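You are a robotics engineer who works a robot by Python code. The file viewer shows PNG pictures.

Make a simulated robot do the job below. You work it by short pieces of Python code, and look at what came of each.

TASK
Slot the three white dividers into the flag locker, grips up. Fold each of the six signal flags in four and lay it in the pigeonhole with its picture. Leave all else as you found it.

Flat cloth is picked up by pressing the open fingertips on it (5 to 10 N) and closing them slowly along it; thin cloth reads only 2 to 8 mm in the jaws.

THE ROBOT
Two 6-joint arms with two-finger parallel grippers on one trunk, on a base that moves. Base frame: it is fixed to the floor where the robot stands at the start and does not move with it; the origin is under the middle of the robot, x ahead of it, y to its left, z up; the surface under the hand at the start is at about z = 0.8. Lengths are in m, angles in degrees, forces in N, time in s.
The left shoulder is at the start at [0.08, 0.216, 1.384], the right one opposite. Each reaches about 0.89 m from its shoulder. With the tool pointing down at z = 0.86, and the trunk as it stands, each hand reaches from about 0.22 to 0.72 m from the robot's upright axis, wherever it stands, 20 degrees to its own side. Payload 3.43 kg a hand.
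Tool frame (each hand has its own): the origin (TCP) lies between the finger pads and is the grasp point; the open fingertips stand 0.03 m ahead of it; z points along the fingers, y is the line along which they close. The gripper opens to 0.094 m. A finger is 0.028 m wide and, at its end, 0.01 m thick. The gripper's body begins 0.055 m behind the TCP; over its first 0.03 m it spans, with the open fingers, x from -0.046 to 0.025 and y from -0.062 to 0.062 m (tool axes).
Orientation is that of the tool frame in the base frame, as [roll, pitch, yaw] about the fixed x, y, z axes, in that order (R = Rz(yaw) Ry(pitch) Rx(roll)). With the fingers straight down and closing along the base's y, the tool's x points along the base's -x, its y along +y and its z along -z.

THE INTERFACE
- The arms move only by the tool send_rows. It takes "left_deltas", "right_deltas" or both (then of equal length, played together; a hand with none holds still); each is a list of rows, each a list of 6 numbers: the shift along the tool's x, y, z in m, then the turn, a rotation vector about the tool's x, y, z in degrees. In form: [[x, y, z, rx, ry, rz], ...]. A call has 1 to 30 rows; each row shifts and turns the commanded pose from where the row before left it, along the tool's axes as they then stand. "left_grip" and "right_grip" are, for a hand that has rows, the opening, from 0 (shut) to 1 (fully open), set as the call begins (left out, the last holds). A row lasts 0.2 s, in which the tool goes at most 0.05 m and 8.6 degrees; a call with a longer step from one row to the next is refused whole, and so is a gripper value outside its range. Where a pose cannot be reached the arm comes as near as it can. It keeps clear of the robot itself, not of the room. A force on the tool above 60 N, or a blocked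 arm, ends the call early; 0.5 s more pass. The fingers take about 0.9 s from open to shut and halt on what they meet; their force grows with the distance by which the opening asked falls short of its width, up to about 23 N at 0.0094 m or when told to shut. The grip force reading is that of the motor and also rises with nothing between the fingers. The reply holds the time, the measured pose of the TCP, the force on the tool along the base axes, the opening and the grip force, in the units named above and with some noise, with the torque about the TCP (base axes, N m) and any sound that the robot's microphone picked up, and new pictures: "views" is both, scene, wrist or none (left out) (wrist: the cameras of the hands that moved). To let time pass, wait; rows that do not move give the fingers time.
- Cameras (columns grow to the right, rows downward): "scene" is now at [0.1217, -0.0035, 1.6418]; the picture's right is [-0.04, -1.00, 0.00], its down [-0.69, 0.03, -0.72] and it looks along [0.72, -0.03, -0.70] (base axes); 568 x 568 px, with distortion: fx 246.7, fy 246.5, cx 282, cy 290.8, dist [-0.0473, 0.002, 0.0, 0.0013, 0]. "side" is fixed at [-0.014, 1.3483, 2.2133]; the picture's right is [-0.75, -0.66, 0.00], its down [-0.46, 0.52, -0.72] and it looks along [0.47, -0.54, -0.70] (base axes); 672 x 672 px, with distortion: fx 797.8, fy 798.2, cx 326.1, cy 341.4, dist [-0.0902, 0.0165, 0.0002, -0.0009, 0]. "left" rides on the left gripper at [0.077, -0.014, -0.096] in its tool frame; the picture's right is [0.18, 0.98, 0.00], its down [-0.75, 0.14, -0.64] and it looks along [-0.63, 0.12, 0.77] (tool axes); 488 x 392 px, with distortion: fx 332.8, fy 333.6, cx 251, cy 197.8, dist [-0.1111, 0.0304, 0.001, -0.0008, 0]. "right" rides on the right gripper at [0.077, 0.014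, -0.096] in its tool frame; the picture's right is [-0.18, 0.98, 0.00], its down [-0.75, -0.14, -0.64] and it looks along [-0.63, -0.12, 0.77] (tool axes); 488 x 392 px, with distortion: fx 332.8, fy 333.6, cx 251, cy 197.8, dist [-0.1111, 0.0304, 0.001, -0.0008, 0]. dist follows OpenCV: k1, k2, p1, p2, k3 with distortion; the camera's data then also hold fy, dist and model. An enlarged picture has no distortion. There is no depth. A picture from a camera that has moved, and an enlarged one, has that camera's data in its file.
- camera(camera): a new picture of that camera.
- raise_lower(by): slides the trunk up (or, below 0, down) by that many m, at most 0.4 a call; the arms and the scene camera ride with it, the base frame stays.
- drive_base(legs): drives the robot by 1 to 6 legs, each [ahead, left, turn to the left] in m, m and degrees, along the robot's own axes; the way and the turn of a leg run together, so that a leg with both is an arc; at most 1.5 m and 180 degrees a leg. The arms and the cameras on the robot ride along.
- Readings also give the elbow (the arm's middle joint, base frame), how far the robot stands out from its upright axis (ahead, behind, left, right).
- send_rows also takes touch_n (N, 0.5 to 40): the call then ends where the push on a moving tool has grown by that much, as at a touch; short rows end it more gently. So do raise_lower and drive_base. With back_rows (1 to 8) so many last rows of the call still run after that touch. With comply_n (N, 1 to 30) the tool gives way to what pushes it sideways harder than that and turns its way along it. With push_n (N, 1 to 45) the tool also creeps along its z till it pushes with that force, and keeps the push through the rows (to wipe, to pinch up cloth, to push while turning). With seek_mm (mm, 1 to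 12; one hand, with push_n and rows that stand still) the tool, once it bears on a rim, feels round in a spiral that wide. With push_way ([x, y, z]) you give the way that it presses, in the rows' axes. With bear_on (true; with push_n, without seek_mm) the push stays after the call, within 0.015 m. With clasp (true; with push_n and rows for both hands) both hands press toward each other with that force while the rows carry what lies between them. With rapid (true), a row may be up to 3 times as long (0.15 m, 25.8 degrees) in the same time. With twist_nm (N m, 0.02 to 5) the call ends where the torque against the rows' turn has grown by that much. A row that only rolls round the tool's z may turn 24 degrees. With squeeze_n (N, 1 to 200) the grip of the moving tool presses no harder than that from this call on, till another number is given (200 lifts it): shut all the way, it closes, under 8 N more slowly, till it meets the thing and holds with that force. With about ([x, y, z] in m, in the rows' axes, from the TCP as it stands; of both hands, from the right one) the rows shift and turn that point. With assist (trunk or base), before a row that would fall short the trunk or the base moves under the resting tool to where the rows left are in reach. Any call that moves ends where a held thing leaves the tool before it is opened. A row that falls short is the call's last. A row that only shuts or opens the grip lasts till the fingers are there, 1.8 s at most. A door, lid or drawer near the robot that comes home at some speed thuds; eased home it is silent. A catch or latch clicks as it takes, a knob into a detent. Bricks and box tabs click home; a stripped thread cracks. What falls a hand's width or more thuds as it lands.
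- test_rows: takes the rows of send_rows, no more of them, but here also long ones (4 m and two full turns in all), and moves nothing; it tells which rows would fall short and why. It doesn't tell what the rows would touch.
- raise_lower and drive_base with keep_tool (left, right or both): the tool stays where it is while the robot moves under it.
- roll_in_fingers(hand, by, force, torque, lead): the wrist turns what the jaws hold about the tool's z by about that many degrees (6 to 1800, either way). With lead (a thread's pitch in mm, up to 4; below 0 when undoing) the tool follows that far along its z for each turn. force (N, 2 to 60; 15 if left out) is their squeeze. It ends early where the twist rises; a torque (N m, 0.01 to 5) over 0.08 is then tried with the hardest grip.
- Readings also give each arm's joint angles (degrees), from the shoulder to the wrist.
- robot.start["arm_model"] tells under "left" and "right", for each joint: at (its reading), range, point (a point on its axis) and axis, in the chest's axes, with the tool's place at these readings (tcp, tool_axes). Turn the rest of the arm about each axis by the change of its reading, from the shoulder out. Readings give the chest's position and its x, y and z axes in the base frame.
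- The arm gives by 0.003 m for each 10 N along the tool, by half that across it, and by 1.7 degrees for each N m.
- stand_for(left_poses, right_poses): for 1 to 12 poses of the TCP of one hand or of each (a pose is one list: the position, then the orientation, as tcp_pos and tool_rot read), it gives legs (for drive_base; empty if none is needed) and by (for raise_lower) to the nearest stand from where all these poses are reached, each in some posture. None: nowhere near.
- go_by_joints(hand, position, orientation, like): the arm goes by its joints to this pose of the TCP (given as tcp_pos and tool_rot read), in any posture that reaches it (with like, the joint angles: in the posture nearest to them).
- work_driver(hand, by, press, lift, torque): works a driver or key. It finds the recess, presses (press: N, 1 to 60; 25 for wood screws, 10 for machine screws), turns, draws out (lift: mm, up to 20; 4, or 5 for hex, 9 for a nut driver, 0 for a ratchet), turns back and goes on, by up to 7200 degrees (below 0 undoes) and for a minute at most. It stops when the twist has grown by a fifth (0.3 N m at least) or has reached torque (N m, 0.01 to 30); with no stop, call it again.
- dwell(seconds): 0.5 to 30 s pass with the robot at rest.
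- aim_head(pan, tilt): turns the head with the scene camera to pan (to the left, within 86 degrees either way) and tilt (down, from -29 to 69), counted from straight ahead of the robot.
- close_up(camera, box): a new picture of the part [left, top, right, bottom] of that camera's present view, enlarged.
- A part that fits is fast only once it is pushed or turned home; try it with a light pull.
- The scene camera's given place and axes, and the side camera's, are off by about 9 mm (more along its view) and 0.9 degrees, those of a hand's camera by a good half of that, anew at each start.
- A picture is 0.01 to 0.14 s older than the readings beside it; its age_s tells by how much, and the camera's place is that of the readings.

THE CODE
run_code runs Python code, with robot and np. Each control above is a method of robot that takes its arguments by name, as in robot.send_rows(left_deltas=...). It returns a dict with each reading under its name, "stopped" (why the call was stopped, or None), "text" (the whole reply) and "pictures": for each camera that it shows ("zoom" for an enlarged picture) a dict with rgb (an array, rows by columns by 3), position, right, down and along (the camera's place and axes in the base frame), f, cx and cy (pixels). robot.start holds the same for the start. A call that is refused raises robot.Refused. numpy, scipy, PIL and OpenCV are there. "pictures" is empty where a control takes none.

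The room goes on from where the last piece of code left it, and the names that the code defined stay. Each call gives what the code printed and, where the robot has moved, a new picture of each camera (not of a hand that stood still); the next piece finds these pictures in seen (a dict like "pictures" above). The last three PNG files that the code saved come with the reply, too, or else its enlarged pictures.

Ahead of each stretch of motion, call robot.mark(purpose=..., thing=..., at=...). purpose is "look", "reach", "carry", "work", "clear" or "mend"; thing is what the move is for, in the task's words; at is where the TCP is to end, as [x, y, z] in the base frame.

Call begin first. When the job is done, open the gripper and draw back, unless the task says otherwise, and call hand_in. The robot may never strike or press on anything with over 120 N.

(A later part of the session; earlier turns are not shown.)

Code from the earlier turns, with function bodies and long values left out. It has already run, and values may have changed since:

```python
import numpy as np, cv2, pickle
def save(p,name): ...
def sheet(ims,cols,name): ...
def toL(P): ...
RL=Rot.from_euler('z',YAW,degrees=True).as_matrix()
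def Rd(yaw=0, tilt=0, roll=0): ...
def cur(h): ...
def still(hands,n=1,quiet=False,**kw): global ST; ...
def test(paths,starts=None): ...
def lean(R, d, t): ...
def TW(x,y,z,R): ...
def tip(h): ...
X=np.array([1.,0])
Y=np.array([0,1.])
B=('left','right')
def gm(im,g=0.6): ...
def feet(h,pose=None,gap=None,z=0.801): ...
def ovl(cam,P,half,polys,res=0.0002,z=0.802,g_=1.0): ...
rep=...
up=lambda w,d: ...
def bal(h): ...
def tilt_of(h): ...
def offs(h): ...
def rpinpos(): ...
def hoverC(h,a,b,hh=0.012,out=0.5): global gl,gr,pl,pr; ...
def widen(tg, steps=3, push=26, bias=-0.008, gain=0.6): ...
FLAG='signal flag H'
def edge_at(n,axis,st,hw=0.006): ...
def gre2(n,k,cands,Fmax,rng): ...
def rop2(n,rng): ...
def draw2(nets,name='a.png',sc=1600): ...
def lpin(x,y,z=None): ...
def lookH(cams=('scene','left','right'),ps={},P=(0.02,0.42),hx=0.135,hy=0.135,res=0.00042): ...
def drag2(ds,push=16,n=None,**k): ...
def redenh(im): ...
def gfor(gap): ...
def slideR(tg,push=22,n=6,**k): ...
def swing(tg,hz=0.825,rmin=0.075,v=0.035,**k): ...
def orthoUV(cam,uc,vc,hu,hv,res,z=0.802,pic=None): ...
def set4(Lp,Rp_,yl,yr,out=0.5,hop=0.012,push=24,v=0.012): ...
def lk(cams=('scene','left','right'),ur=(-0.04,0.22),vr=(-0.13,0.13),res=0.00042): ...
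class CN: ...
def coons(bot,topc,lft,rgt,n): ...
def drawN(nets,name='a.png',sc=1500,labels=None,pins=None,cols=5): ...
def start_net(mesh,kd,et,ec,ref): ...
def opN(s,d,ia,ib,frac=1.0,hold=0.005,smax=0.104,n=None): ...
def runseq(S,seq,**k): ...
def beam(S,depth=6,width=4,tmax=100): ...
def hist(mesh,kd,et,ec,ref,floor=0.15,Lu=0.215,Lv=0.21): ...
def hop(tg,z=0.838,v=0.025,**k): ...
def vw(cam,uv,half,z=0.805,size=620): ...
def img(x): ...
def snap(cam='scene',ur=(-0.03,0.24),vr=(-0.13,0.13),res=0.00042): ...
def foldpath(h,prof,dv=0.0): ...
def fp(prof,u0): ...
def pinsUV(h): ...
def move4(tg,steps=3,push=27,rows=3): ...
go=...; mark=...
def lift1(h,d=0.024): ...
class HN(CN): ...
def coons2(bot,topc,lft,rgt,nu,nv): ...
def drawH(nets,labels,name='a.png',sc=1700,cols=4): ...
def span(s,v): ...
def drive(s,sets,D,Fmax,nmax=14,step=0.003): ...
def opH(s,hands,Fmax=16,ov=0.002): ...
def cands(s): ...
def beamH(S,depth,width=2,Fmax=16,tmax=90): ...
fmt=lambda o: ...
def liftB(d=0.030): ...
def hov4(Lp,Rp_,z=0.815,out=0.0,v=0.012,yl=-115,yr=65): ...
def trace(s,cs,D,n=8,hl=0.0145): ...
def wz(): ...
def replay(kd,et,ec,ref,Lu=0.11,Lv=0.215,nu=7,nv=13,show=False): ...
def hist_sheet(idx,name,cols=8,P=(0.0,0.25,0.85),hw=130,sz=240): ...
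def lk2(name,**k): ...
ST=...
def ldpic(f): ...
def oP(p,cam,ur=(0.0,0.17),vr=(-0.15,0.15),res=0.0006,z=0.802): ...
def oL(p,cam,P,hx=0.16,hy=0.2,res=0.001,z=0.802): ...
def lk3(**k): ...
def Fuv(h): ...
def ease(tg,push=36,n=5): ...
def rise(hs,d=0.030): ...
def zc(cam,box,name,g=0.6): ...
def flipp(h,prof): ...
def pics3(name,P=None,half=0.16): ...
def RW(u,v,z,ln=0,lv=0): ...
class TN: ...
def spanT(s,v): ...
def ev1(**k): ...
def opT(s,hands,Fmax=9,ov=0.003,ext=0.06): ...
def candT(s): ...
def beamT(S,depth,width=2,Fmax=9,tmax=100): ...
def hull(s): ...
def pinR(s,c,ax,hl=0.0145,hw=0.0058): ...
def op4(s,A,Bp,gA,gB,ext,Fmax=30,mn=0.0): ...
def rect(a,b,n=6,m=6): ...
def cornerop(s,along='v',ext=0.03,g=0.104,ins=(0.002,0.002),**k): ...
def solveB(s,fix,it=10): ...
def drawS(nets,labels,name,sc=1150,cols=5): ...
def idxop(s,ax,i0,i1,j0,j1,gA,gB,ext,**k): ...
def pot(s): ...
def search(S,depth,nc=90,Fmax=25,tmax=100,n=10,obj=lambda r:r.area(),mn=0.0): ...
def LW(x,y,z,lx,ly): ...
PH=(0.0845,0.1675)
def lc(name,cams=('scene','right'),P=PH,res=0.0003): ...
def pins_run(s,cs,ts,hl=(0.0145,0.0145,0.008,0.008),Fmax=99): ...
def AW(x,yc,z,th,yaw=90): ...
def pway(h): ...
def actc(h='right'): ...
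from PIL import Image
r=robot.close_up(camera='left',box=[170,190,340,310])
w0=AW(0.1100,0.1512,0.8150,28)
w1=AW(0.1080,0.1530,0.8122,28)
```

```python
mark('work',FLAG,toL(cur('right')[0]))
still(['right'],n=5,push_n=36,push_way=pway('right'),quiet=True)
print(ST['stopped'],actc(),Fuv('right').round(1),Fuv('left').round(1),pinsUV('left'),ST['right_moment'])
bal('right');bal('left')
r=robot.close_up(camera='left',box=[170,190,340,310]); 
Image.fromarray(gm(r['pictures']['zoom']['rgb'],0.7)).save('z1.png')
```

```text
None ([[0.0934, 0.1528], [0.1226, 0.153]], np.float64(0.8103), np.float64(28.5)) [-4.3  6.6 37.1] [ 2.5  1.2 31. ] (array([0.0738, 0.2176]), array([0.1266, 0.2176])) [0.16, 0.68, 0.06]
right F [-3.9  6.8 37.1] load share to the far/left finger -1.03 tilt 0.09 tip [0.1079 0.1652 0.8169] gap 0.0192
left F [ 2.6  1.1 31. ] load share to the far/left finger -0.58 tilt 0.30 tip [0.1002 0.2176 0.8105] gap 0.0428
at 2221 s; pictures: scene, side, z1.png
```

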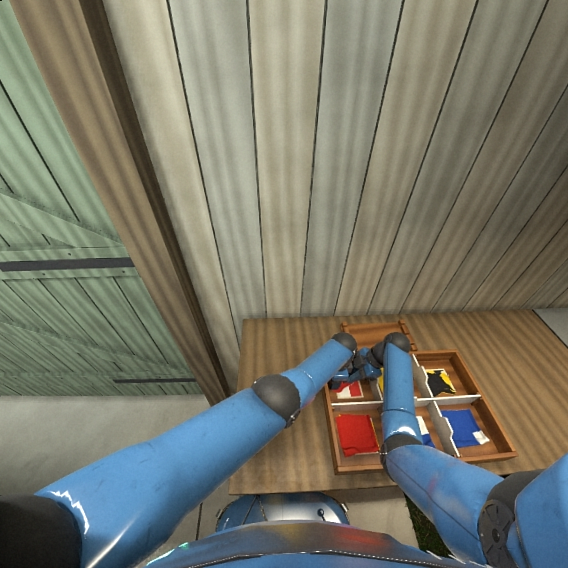

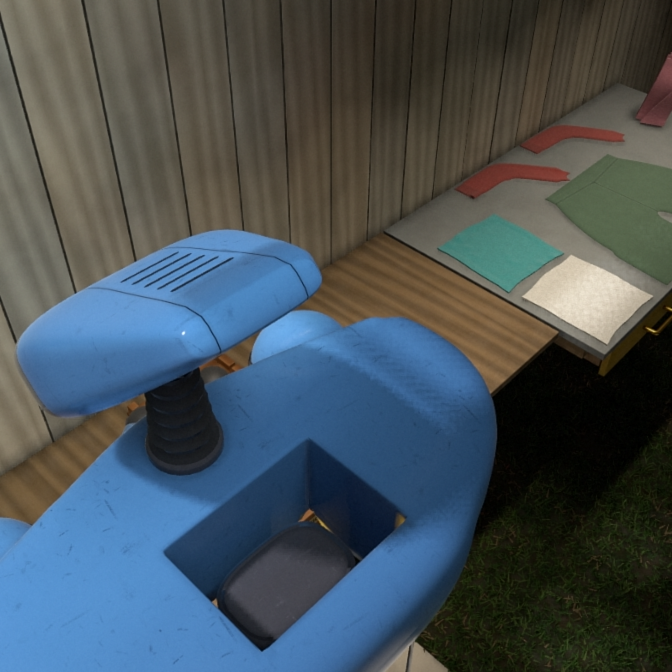

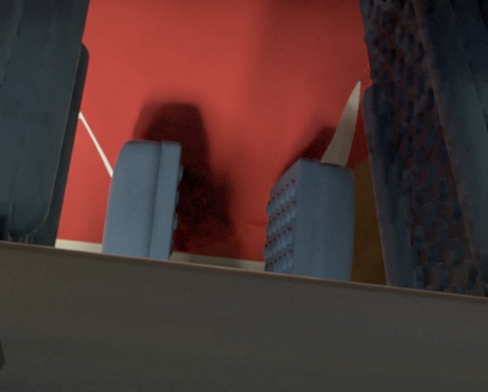

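```python
def pullA(dn,df,dy,dth,n=5,push=38,roll=0.0):
    h='right'; (a,b),zc,th=actc(); p,R=cur(h); t=tip(h); xv=RL.T@R[:,0]; sg=(1 if xv[2]<0 else -1); c=t+0.014*xv*sg
    Rn=lean(R,Y,dth) if dth else R
    if roll: Rn=lean(Rn,X,roll)
    cn=c+np.array([(df-dn)/2,dy,0]); tn=cn-0.014*sg*(RL.T@Rn[:,0])
    w=TW(*tn,Rn); k={}
    if dn+df: k['right_grip']=gfor(ST['right_finger_gap']+dn+df+0.0005)
    mark('work',FLAG,toL(w[0]))
    go({h:[w]},n=n,pad=1,push_n=push,push_way=pway(h),quiet=True,**k)
    rep()
def rep():
    print(ST['stopped'],'A',actc(),Fuv('right').round(1),'off %.4f'%offs('right')[0],'tilt %.2f'%tilt_of('right')[0])
    print('   B',np.round(pinsUV('left'),4).tolist(),Fuv('left').round(1),'off %.4f'%offs('left')[0],'tilt %.2f'%tilt_of('left')[0],round(tip('left')[2],4))
def pp(name):
    a=ovl('scene',PH,0.095,[],0.0003,z=0.812,g_=0.85); b=ovl('left',PH,0.095,[],0.0003,z=0.812,g_=0.7); c=ovl('right',PH,0.095,[],0.0003,z=0.812,g_=0.6)
    sheet([a,b,c],3,name)
pullA(0.016,0.002,-0.018,-9,n=6)
pp('p1.png')
```

```text
None A ([[0.0835, 0.1416], [0.1295, 0.1413]], np.float64(0.8103), np.float64(20.1)) [ 5.4 19.2 34.5] off -0.0167 tilt 0.47
   B [[0.0741, 0.2167], [0.1265, 0.2166]] [-1.  -1.8 31.9] off -0.0119 tilt 0.20 0.8105
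at 2223 s; pictures: scene, right, side, p1.png
```

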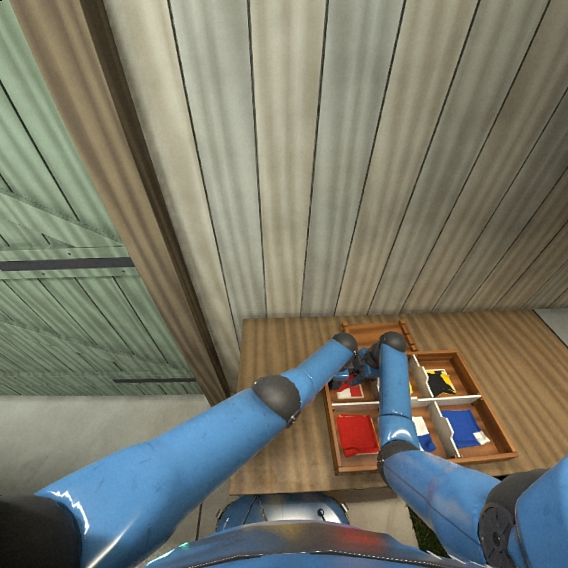

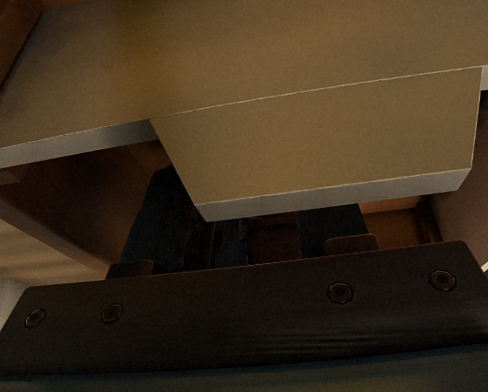

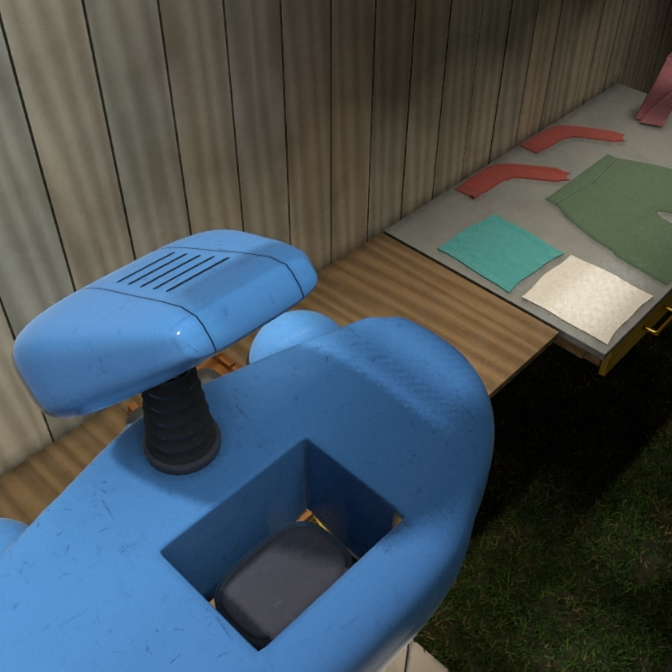

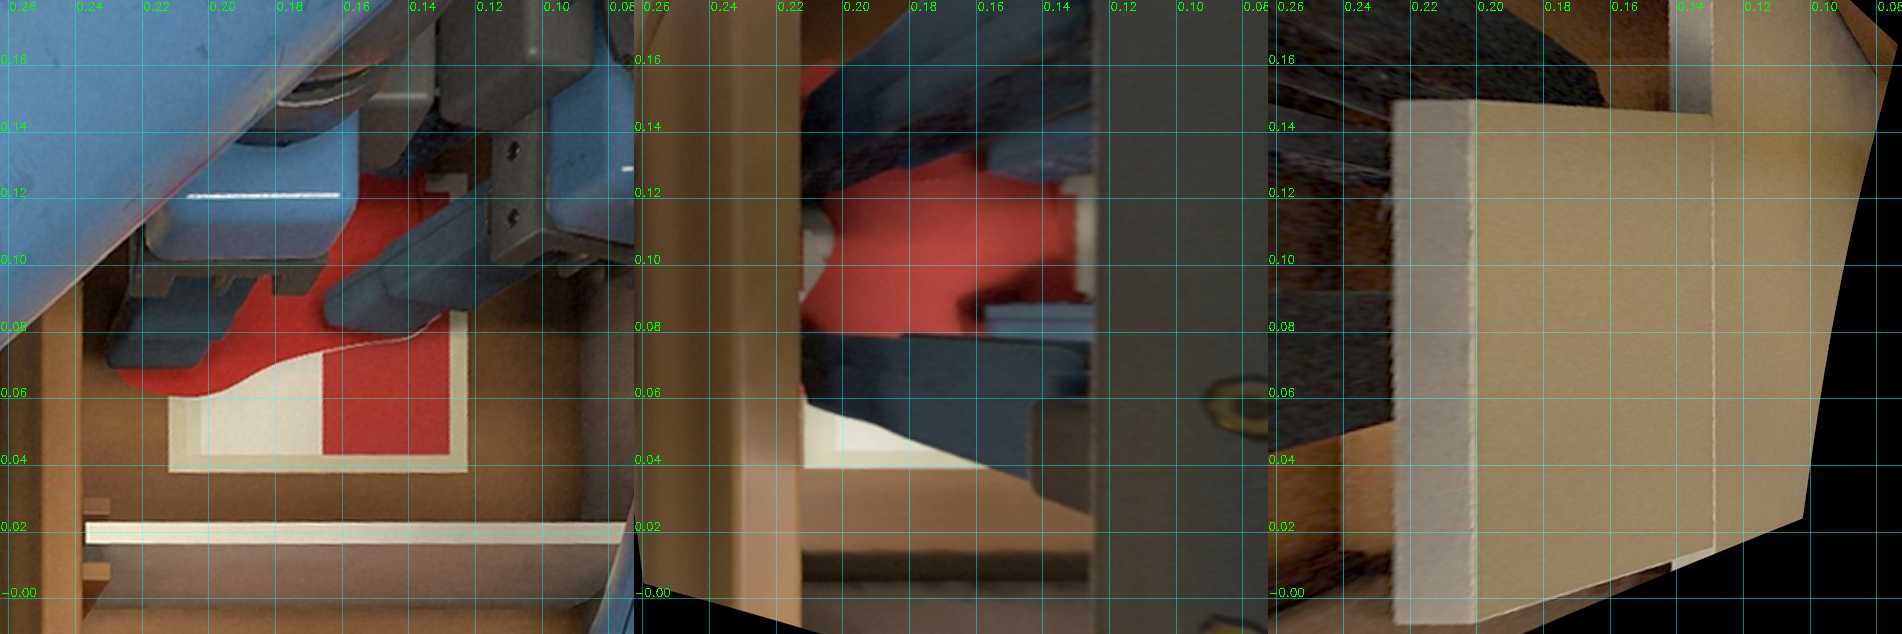

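```python
pullA(0.020,-0.002,-0.008,-5,n=6,roll=-0.3)
widen({'left':(0.020,0.0,0.0)},steps=2,push=38)
rep()
pp('p1.png')
```

```text
None A ([[0.067, 0.1317], [0.1294, 0.1309]], np.float64(0.8099), np.float64(14.5)) [15.4 16.6 36.6] off -0.0375 tilt -0.29
   B [[0.0742, 0.2152], [0.1262, 0.2152]] [-3.2 -3.6 33. ] off -0.0100 tilt 0.20 0.8104
left F [ 9.5 -6.3 32.5] off -0.036 tilt 0.00 [0.0989 0.2147 0.8103] 0.0512
left F [11.9 -2.6 39. ] off -0.030 tilt -0.50 [0.0962 0.214  0.81  ] 0.0616
None A ([[0.0645, 0.1299], [0.1281, 0.1293]], np.float64(0.8096), np.float64(14.2)) [ 9.1 12.1 37.6] off -0.0323 tilt -0.87
   B [[0.0604, 0.2136], [0.132, 0.2144]] [11.9 -2.6 39. ] off -0.0305 tilt -0.50 0.81
at 2227 s; pictures: scene, right, left, side, p1.png
```

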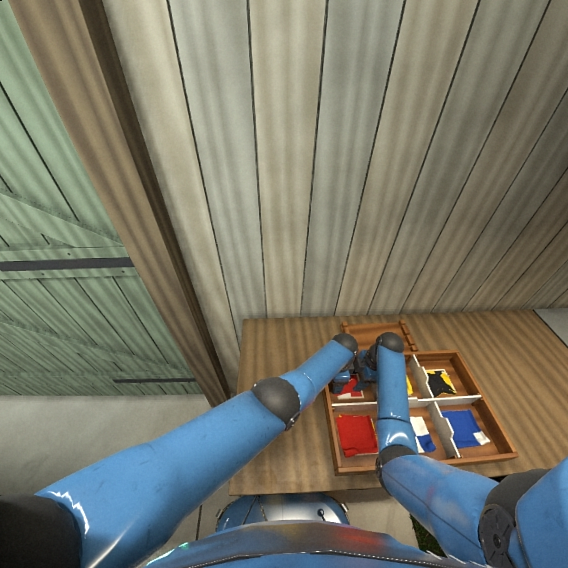

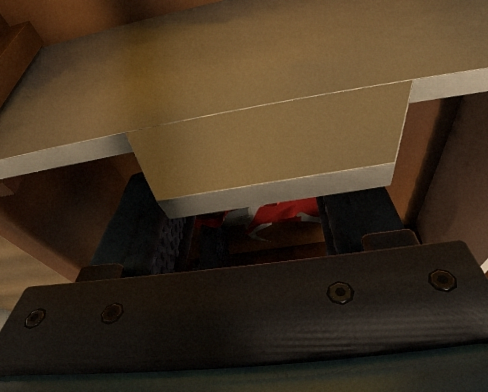

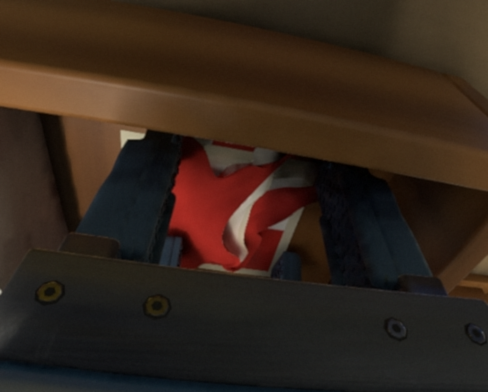

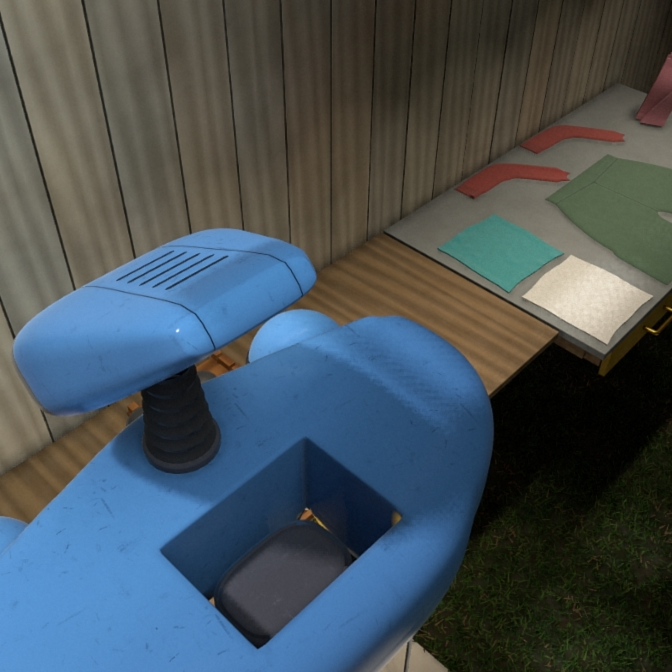

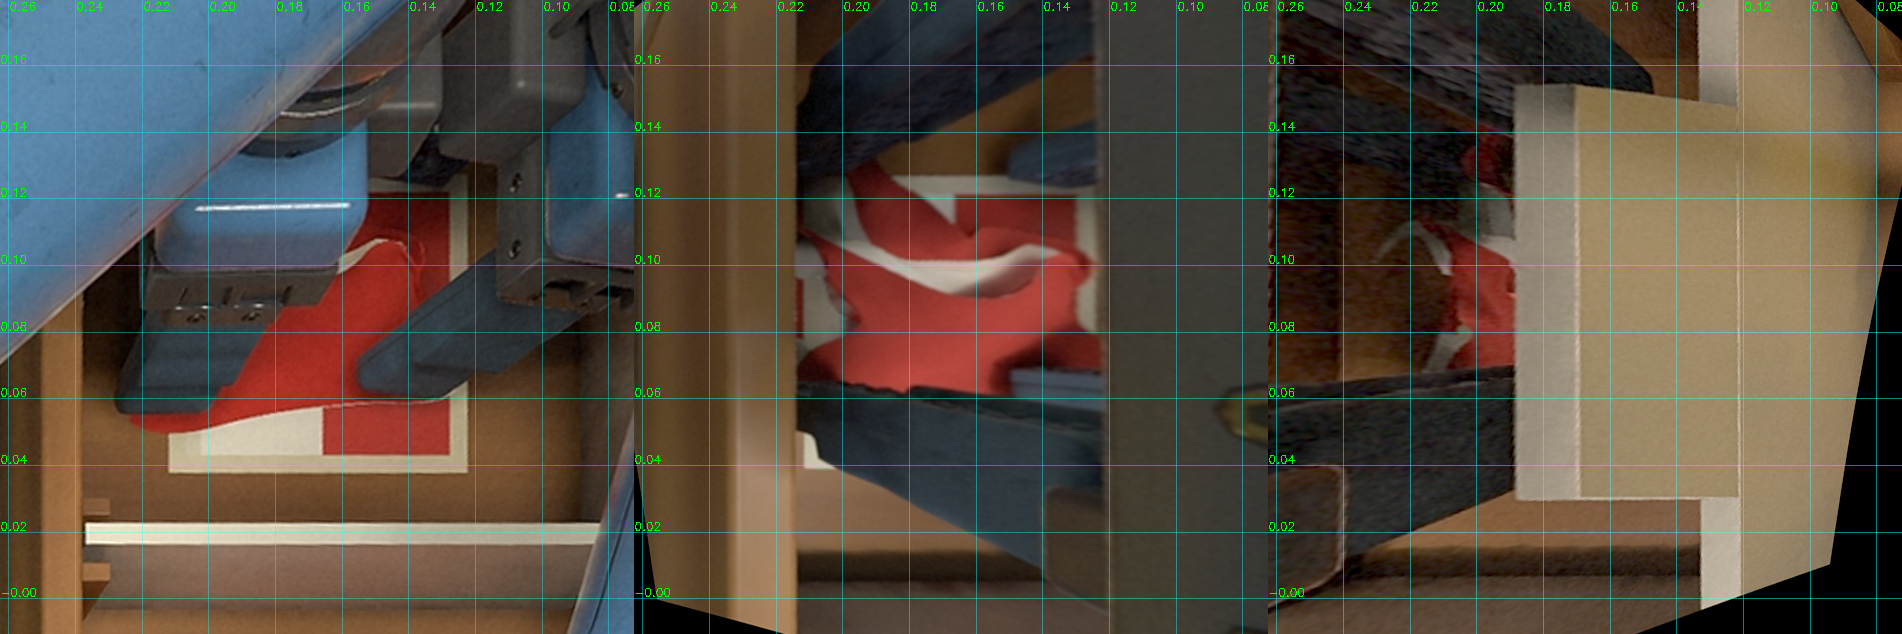

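```python
def relax(h,dx=0.0,dy=0.0,dz=0.0,b=(0,0)):
    F=Fuv(h); p,R=cur(h); d=np.array([dx+(F[0]-b[0])/1900,dy+(F[1]-b[1])/1900,dz]); return (p+RL@d,R)
wa=relax('right',0,0.002,0.002,b=(2,2)); wb=relax('left',0,0,0.002)
mark('mend',FLAG,toL(wa[0]))
go({'right':[wa],'left':[wb]},n=5,pad=1,quiet=True); rep()
wa=up(cur('right'),0.014); wb=up(cur('left'),0.014)
mark('clear',FLAG,toL(wa[0]))
go({'right':[wa],'left':[wb]},n=8,pad=1,quiet=True); rep()
pp('p1.png')
```

```text
None A ([[0.0638, 0.1315], [0.128, 0.1314]], np.float64(0.8097), np.float64(13.4)) [ 4.4 -3.4 28.9] off -0.0314 tilt -0.58
   B [[0.0609, 0.2133], [0.1329, 0.2138]] [-1.7  5.3 41.2] off -0.0101 tilt -0.50 0.81
None A ([[0.0635, 0.1325], [0.1285, 0.1323]], np.float64(0.81), np.float64(14.2)) [1.2 0.6 4.8] off -0.0570 tilt -0.58
   B [[0.0596, 0.215], [0.1324, 0.2155]] [ 2.4 -4.3  9.5] off -0.0318 tilt -0.50 0.8102
at 2231 s; pictures: scene, side, p1.png
```

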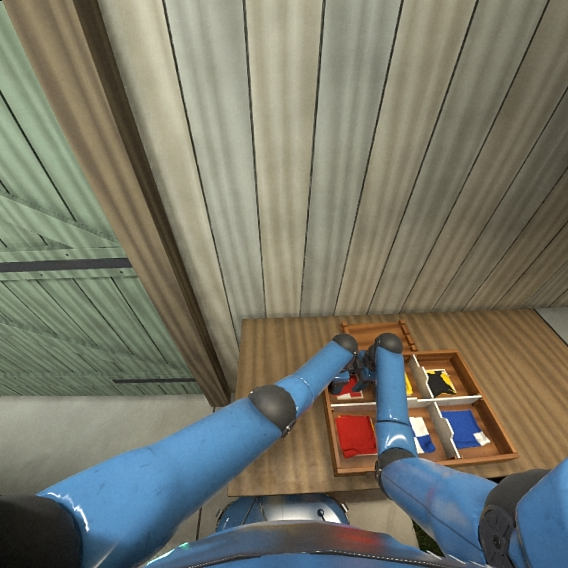

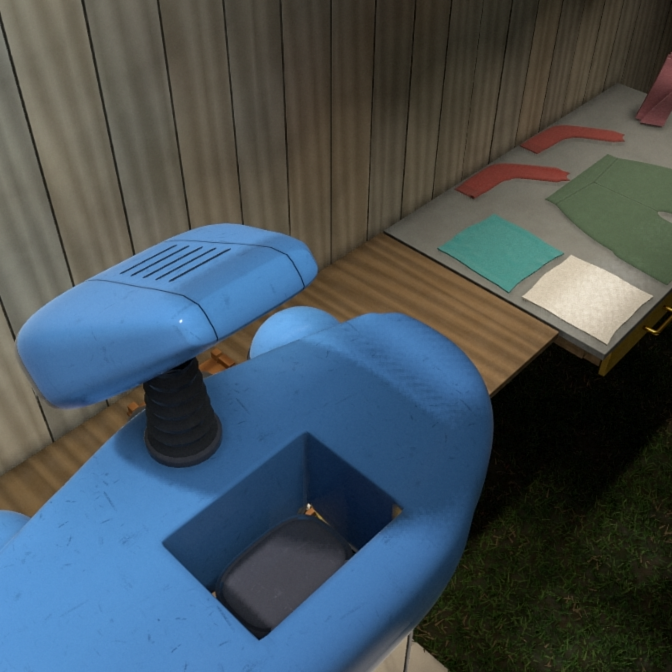

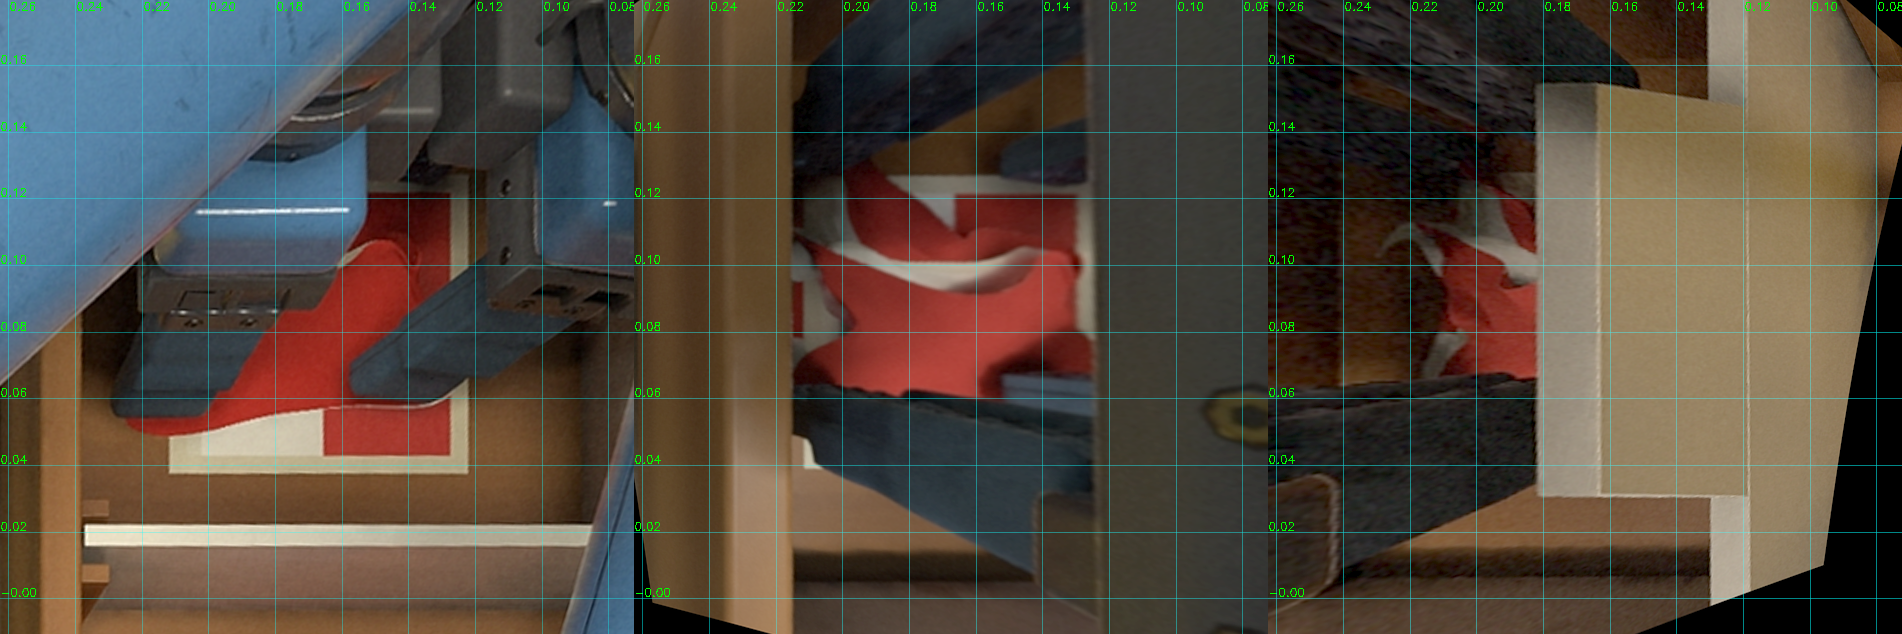

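```python
wa=up(cur('right'),0.012); wb=up(cur('left'),0.012)
go({'right':[wa],'left':[wb]},n=6,pad=0,quiet=True)
ta=tip('right'); tb=tip('left')
Ra=lean(Rd(90),X,10); Rb=lean(Rd(-90),X,10)
wa2=TW(0.092,0.120,0.905,Ra); wb2=TW(0.092,0.238,0.905,Rb)
wa1=TW(ta[0]-0.002,ta[1]-0.010,0.865,lean(Rd(90),Y,8)); wb1=TW(tb[0],tb[1]+0.004,0.865,Rd(-90))
print(test({'right':[wa1,wa2],'left':[wb1,wb2]}))
```

```text
every row is in reach
{'stopped': None, 'text': 'every row is in reach', 'every row is in reach': '', 'pictures': {}}
at 2233 s; pictures: scene, right, left, side
```

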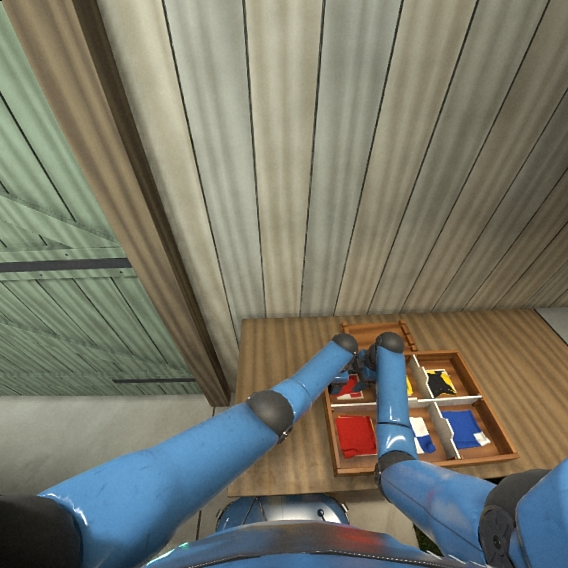

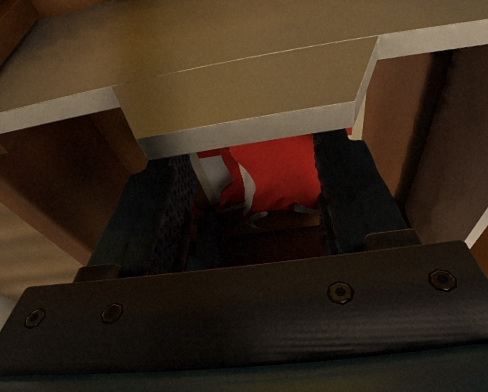

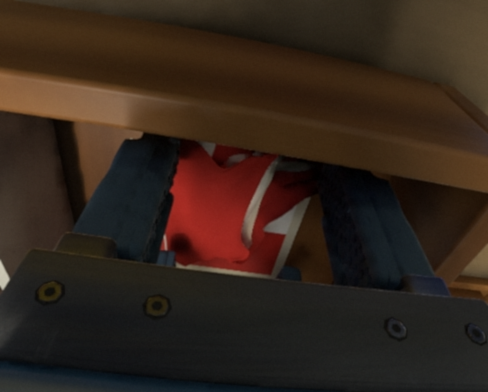

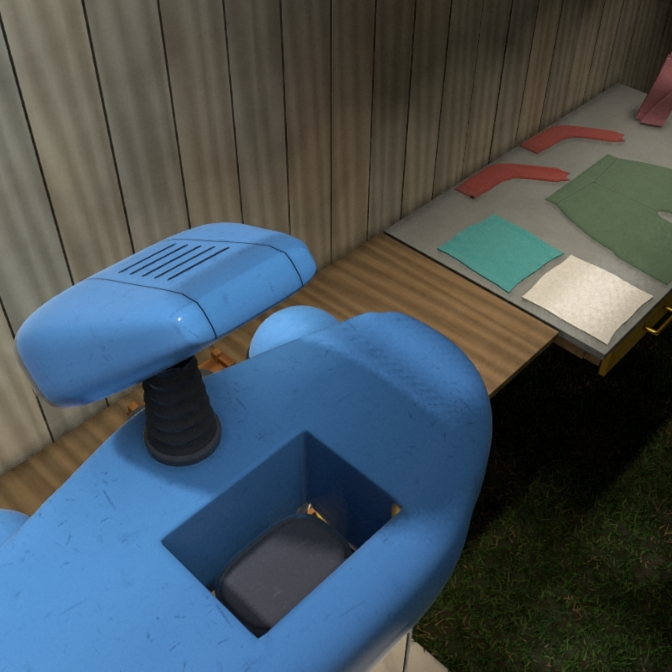

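```python
wb2=TW(0.092,0.232,0.895,Rb); wa2=TW(0.092,0.118,0.895,Ra)
mark('clear',FLAG,toL(wa2[0]))
go({'right':[wa1,wa2],'left':[wb1,wb2]},v=0.02,pad=1,quiet=True,left_grip=1.0,right_grip=1.0); rep()
def pp(name,res=0.0003,P=None,half=0.095):
    P=PH if P is None else P
    a=ovl('scene',P,half,[],res,z=0.812,g_=0.85); b=ovl('left',P,half,[],res,z=0.812,g_=0.7); c=ovl('right',P,half,[],res,z=0.812,g_=0.6)
    sheet([a,b,c],3,name)
pp('p1.png')
```

```text
None A ([[0.0413, 0.1049], [0.1437, 0.1051]], np.float64(0.895), np.float64(9.9)) [0.3 1.  0. ] off -0.3259 tilt 9.85
   B [[0.0405, 0.2324], [0.1429, 0.2321]] [ 0.5  2.2 -1. ] off -0.0184 tilt 9.95 0.895
at 2235 s; pictures: scene, right, left, side, p1.png
```

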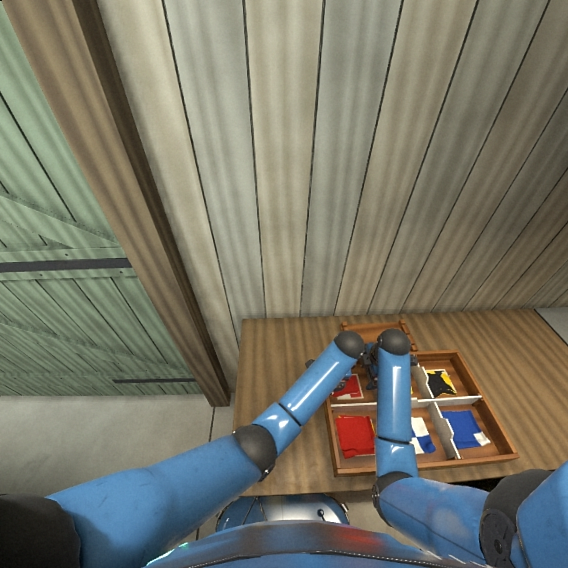

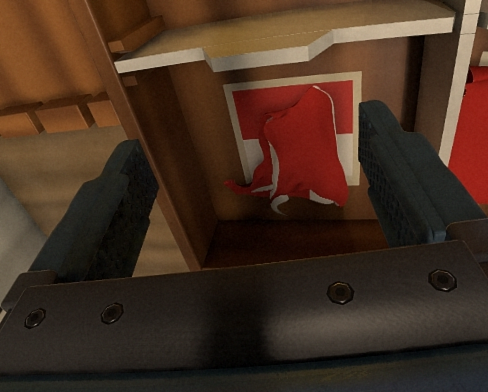

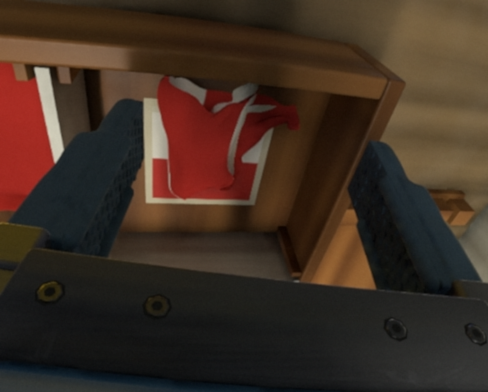

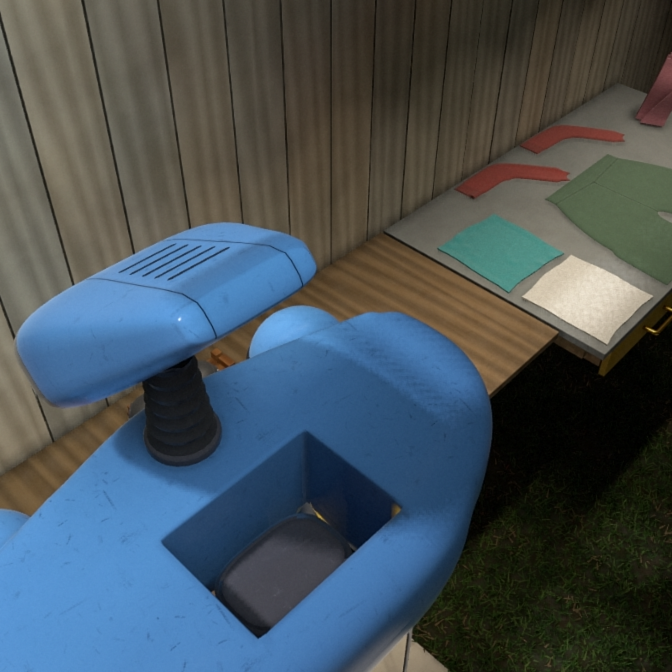

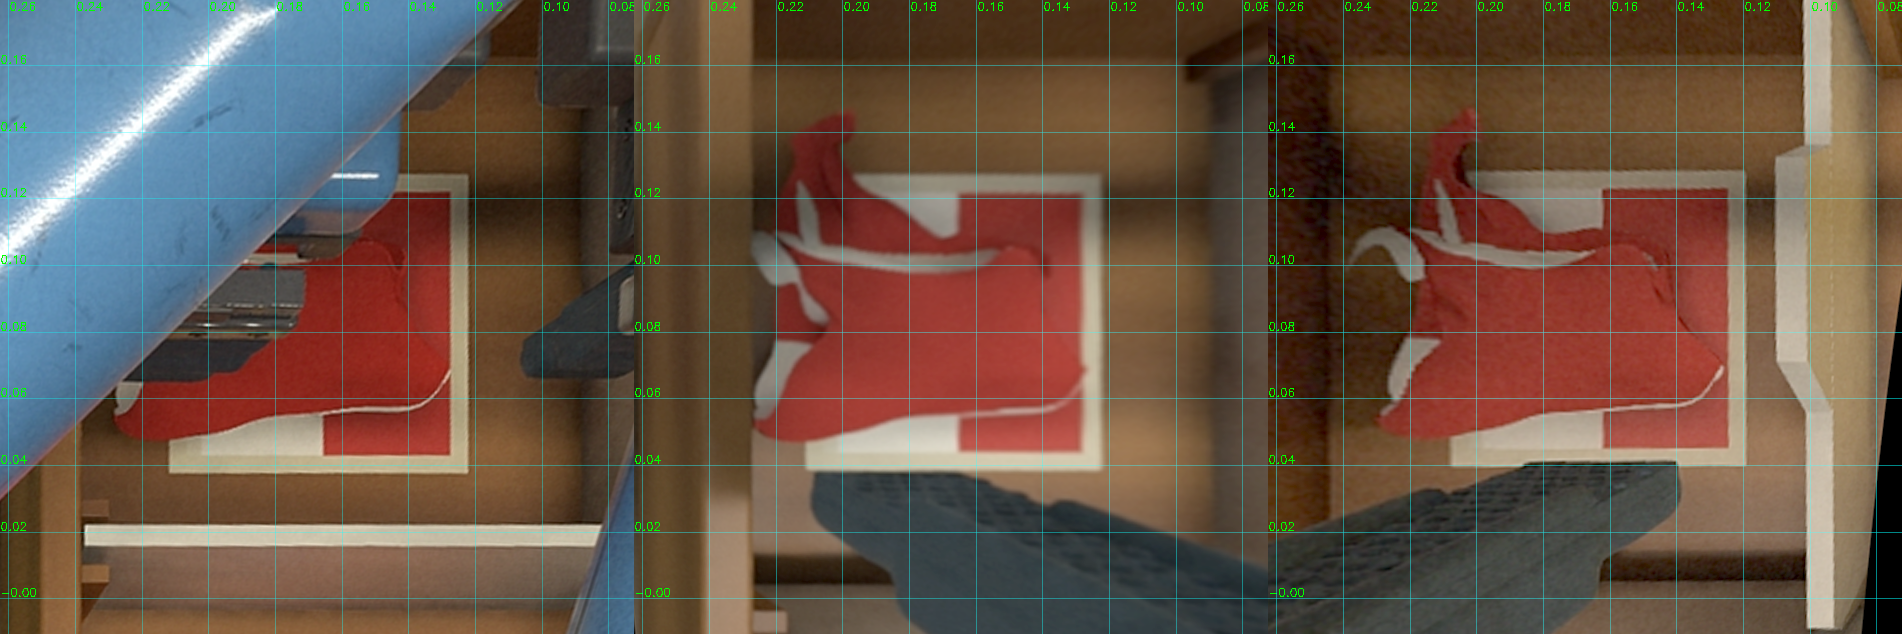

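```python
P_=np.array([0.095,0.182,0.812])
a=ovl('left',P_,0.065,[],0.00015,z=0.813,g_=0.7); b=ovl('right',P_,0.065,[],0.00015,z=0.813,g_=0.6)
sheet([a,b],2,'p2.png')
r=robot.close_up(camera='right',box=[210,70,370,220]); z1=gm(r['pictures']['zoom']['rgb'],0.55)
r=robot.close_up(camera='left',box=[145,60,305,210]); z2=gm(r['pictures']['zoom']['rgb'],0.6)
save(np.hstack([cv2.resize(z,(880,825),interpolation=cv2.INTER_CUBIC) for z in (z1,z2)]),'z2.png')
```

```text
at 2235 s; pictures: p2.png, z2.png
```

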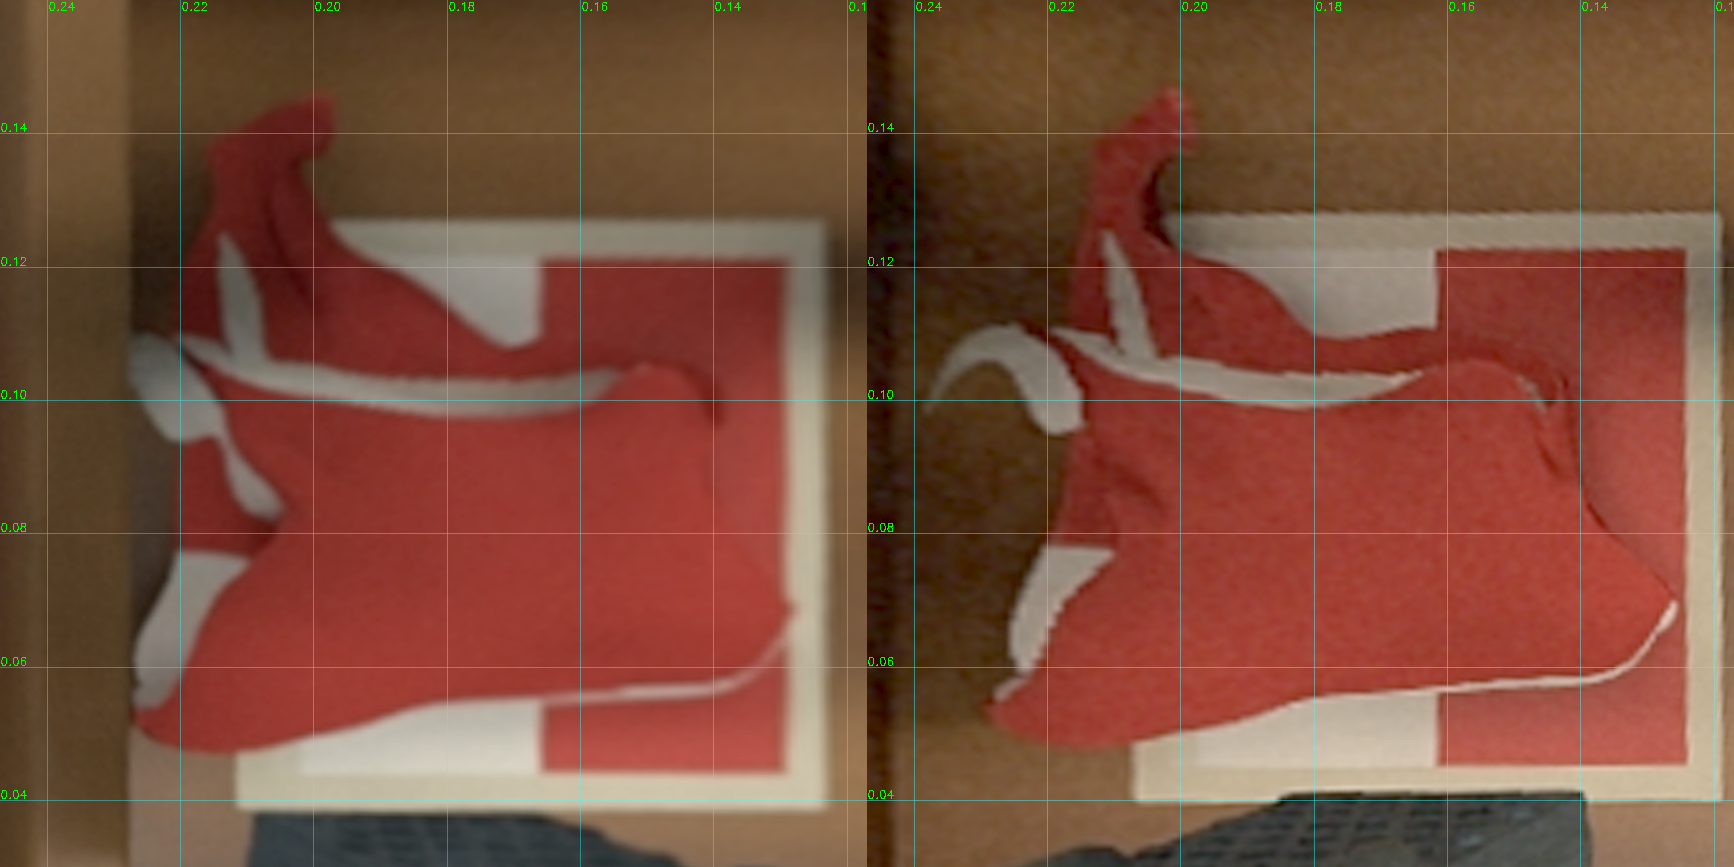

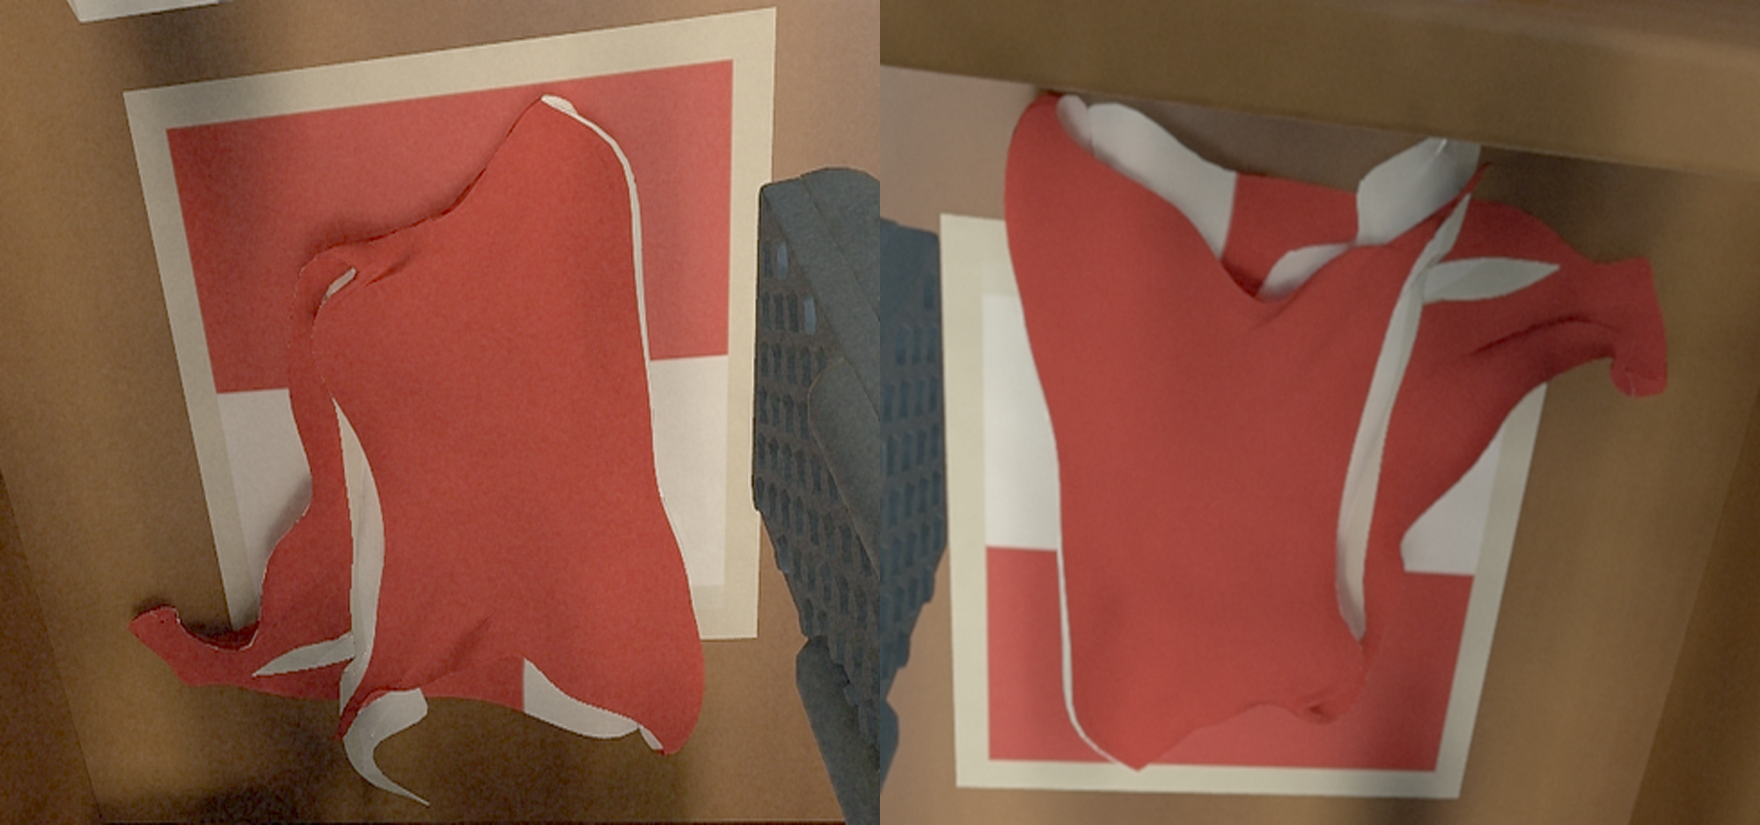

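```python
wa1=AW(0.083,0.146,0.862,18); wa2=AW(0.0815,0.1520,0.824,28)
wb1=TW(0.080,0.222,0.860,Rd(-90)); wb2=TW(0.0782,0.2170,0.823,Rd(-90))
print(test({'right':[wa1,wa2],'left':[wb1,wb2]})['text'])
mark('reach',FLAG,toL(wa2[0]))
go({'right':[wa1,wa2],'left':[wb1,wb2]},v=0.018,pad=1,quiet=True,left_grip=gfor(0.0345),right_grip=gfor(0.025)); rep()
a=ovl('scene',P_,0.075,sum([feet(h) for h in B],[]),0.00024,z=0.813,g_=0.85); b=ovl('left',P_,0.075,sum([feet(h) for h in B],[]),0.00024,z=0.813,g_=0.7)
sheet([a,b],2,'p2.png')
```

```text
every row is in reach
every row is in reach
None A ([[0.0646, 0.1509], [0.0992, 0.1508]], np.float64(0.8236), np.float64(27.6)) [0.3 2.1 2.3] off -0.0080 tilt 0.00
   B [[0.0559, 0.2173], [0.1007, 0.2171]] [ 0.1  1.2 -1.1] off 0.0407 tilt -0.10 0.8228
at 2238 s; pictures: scene, right, left, side, p2.png
```

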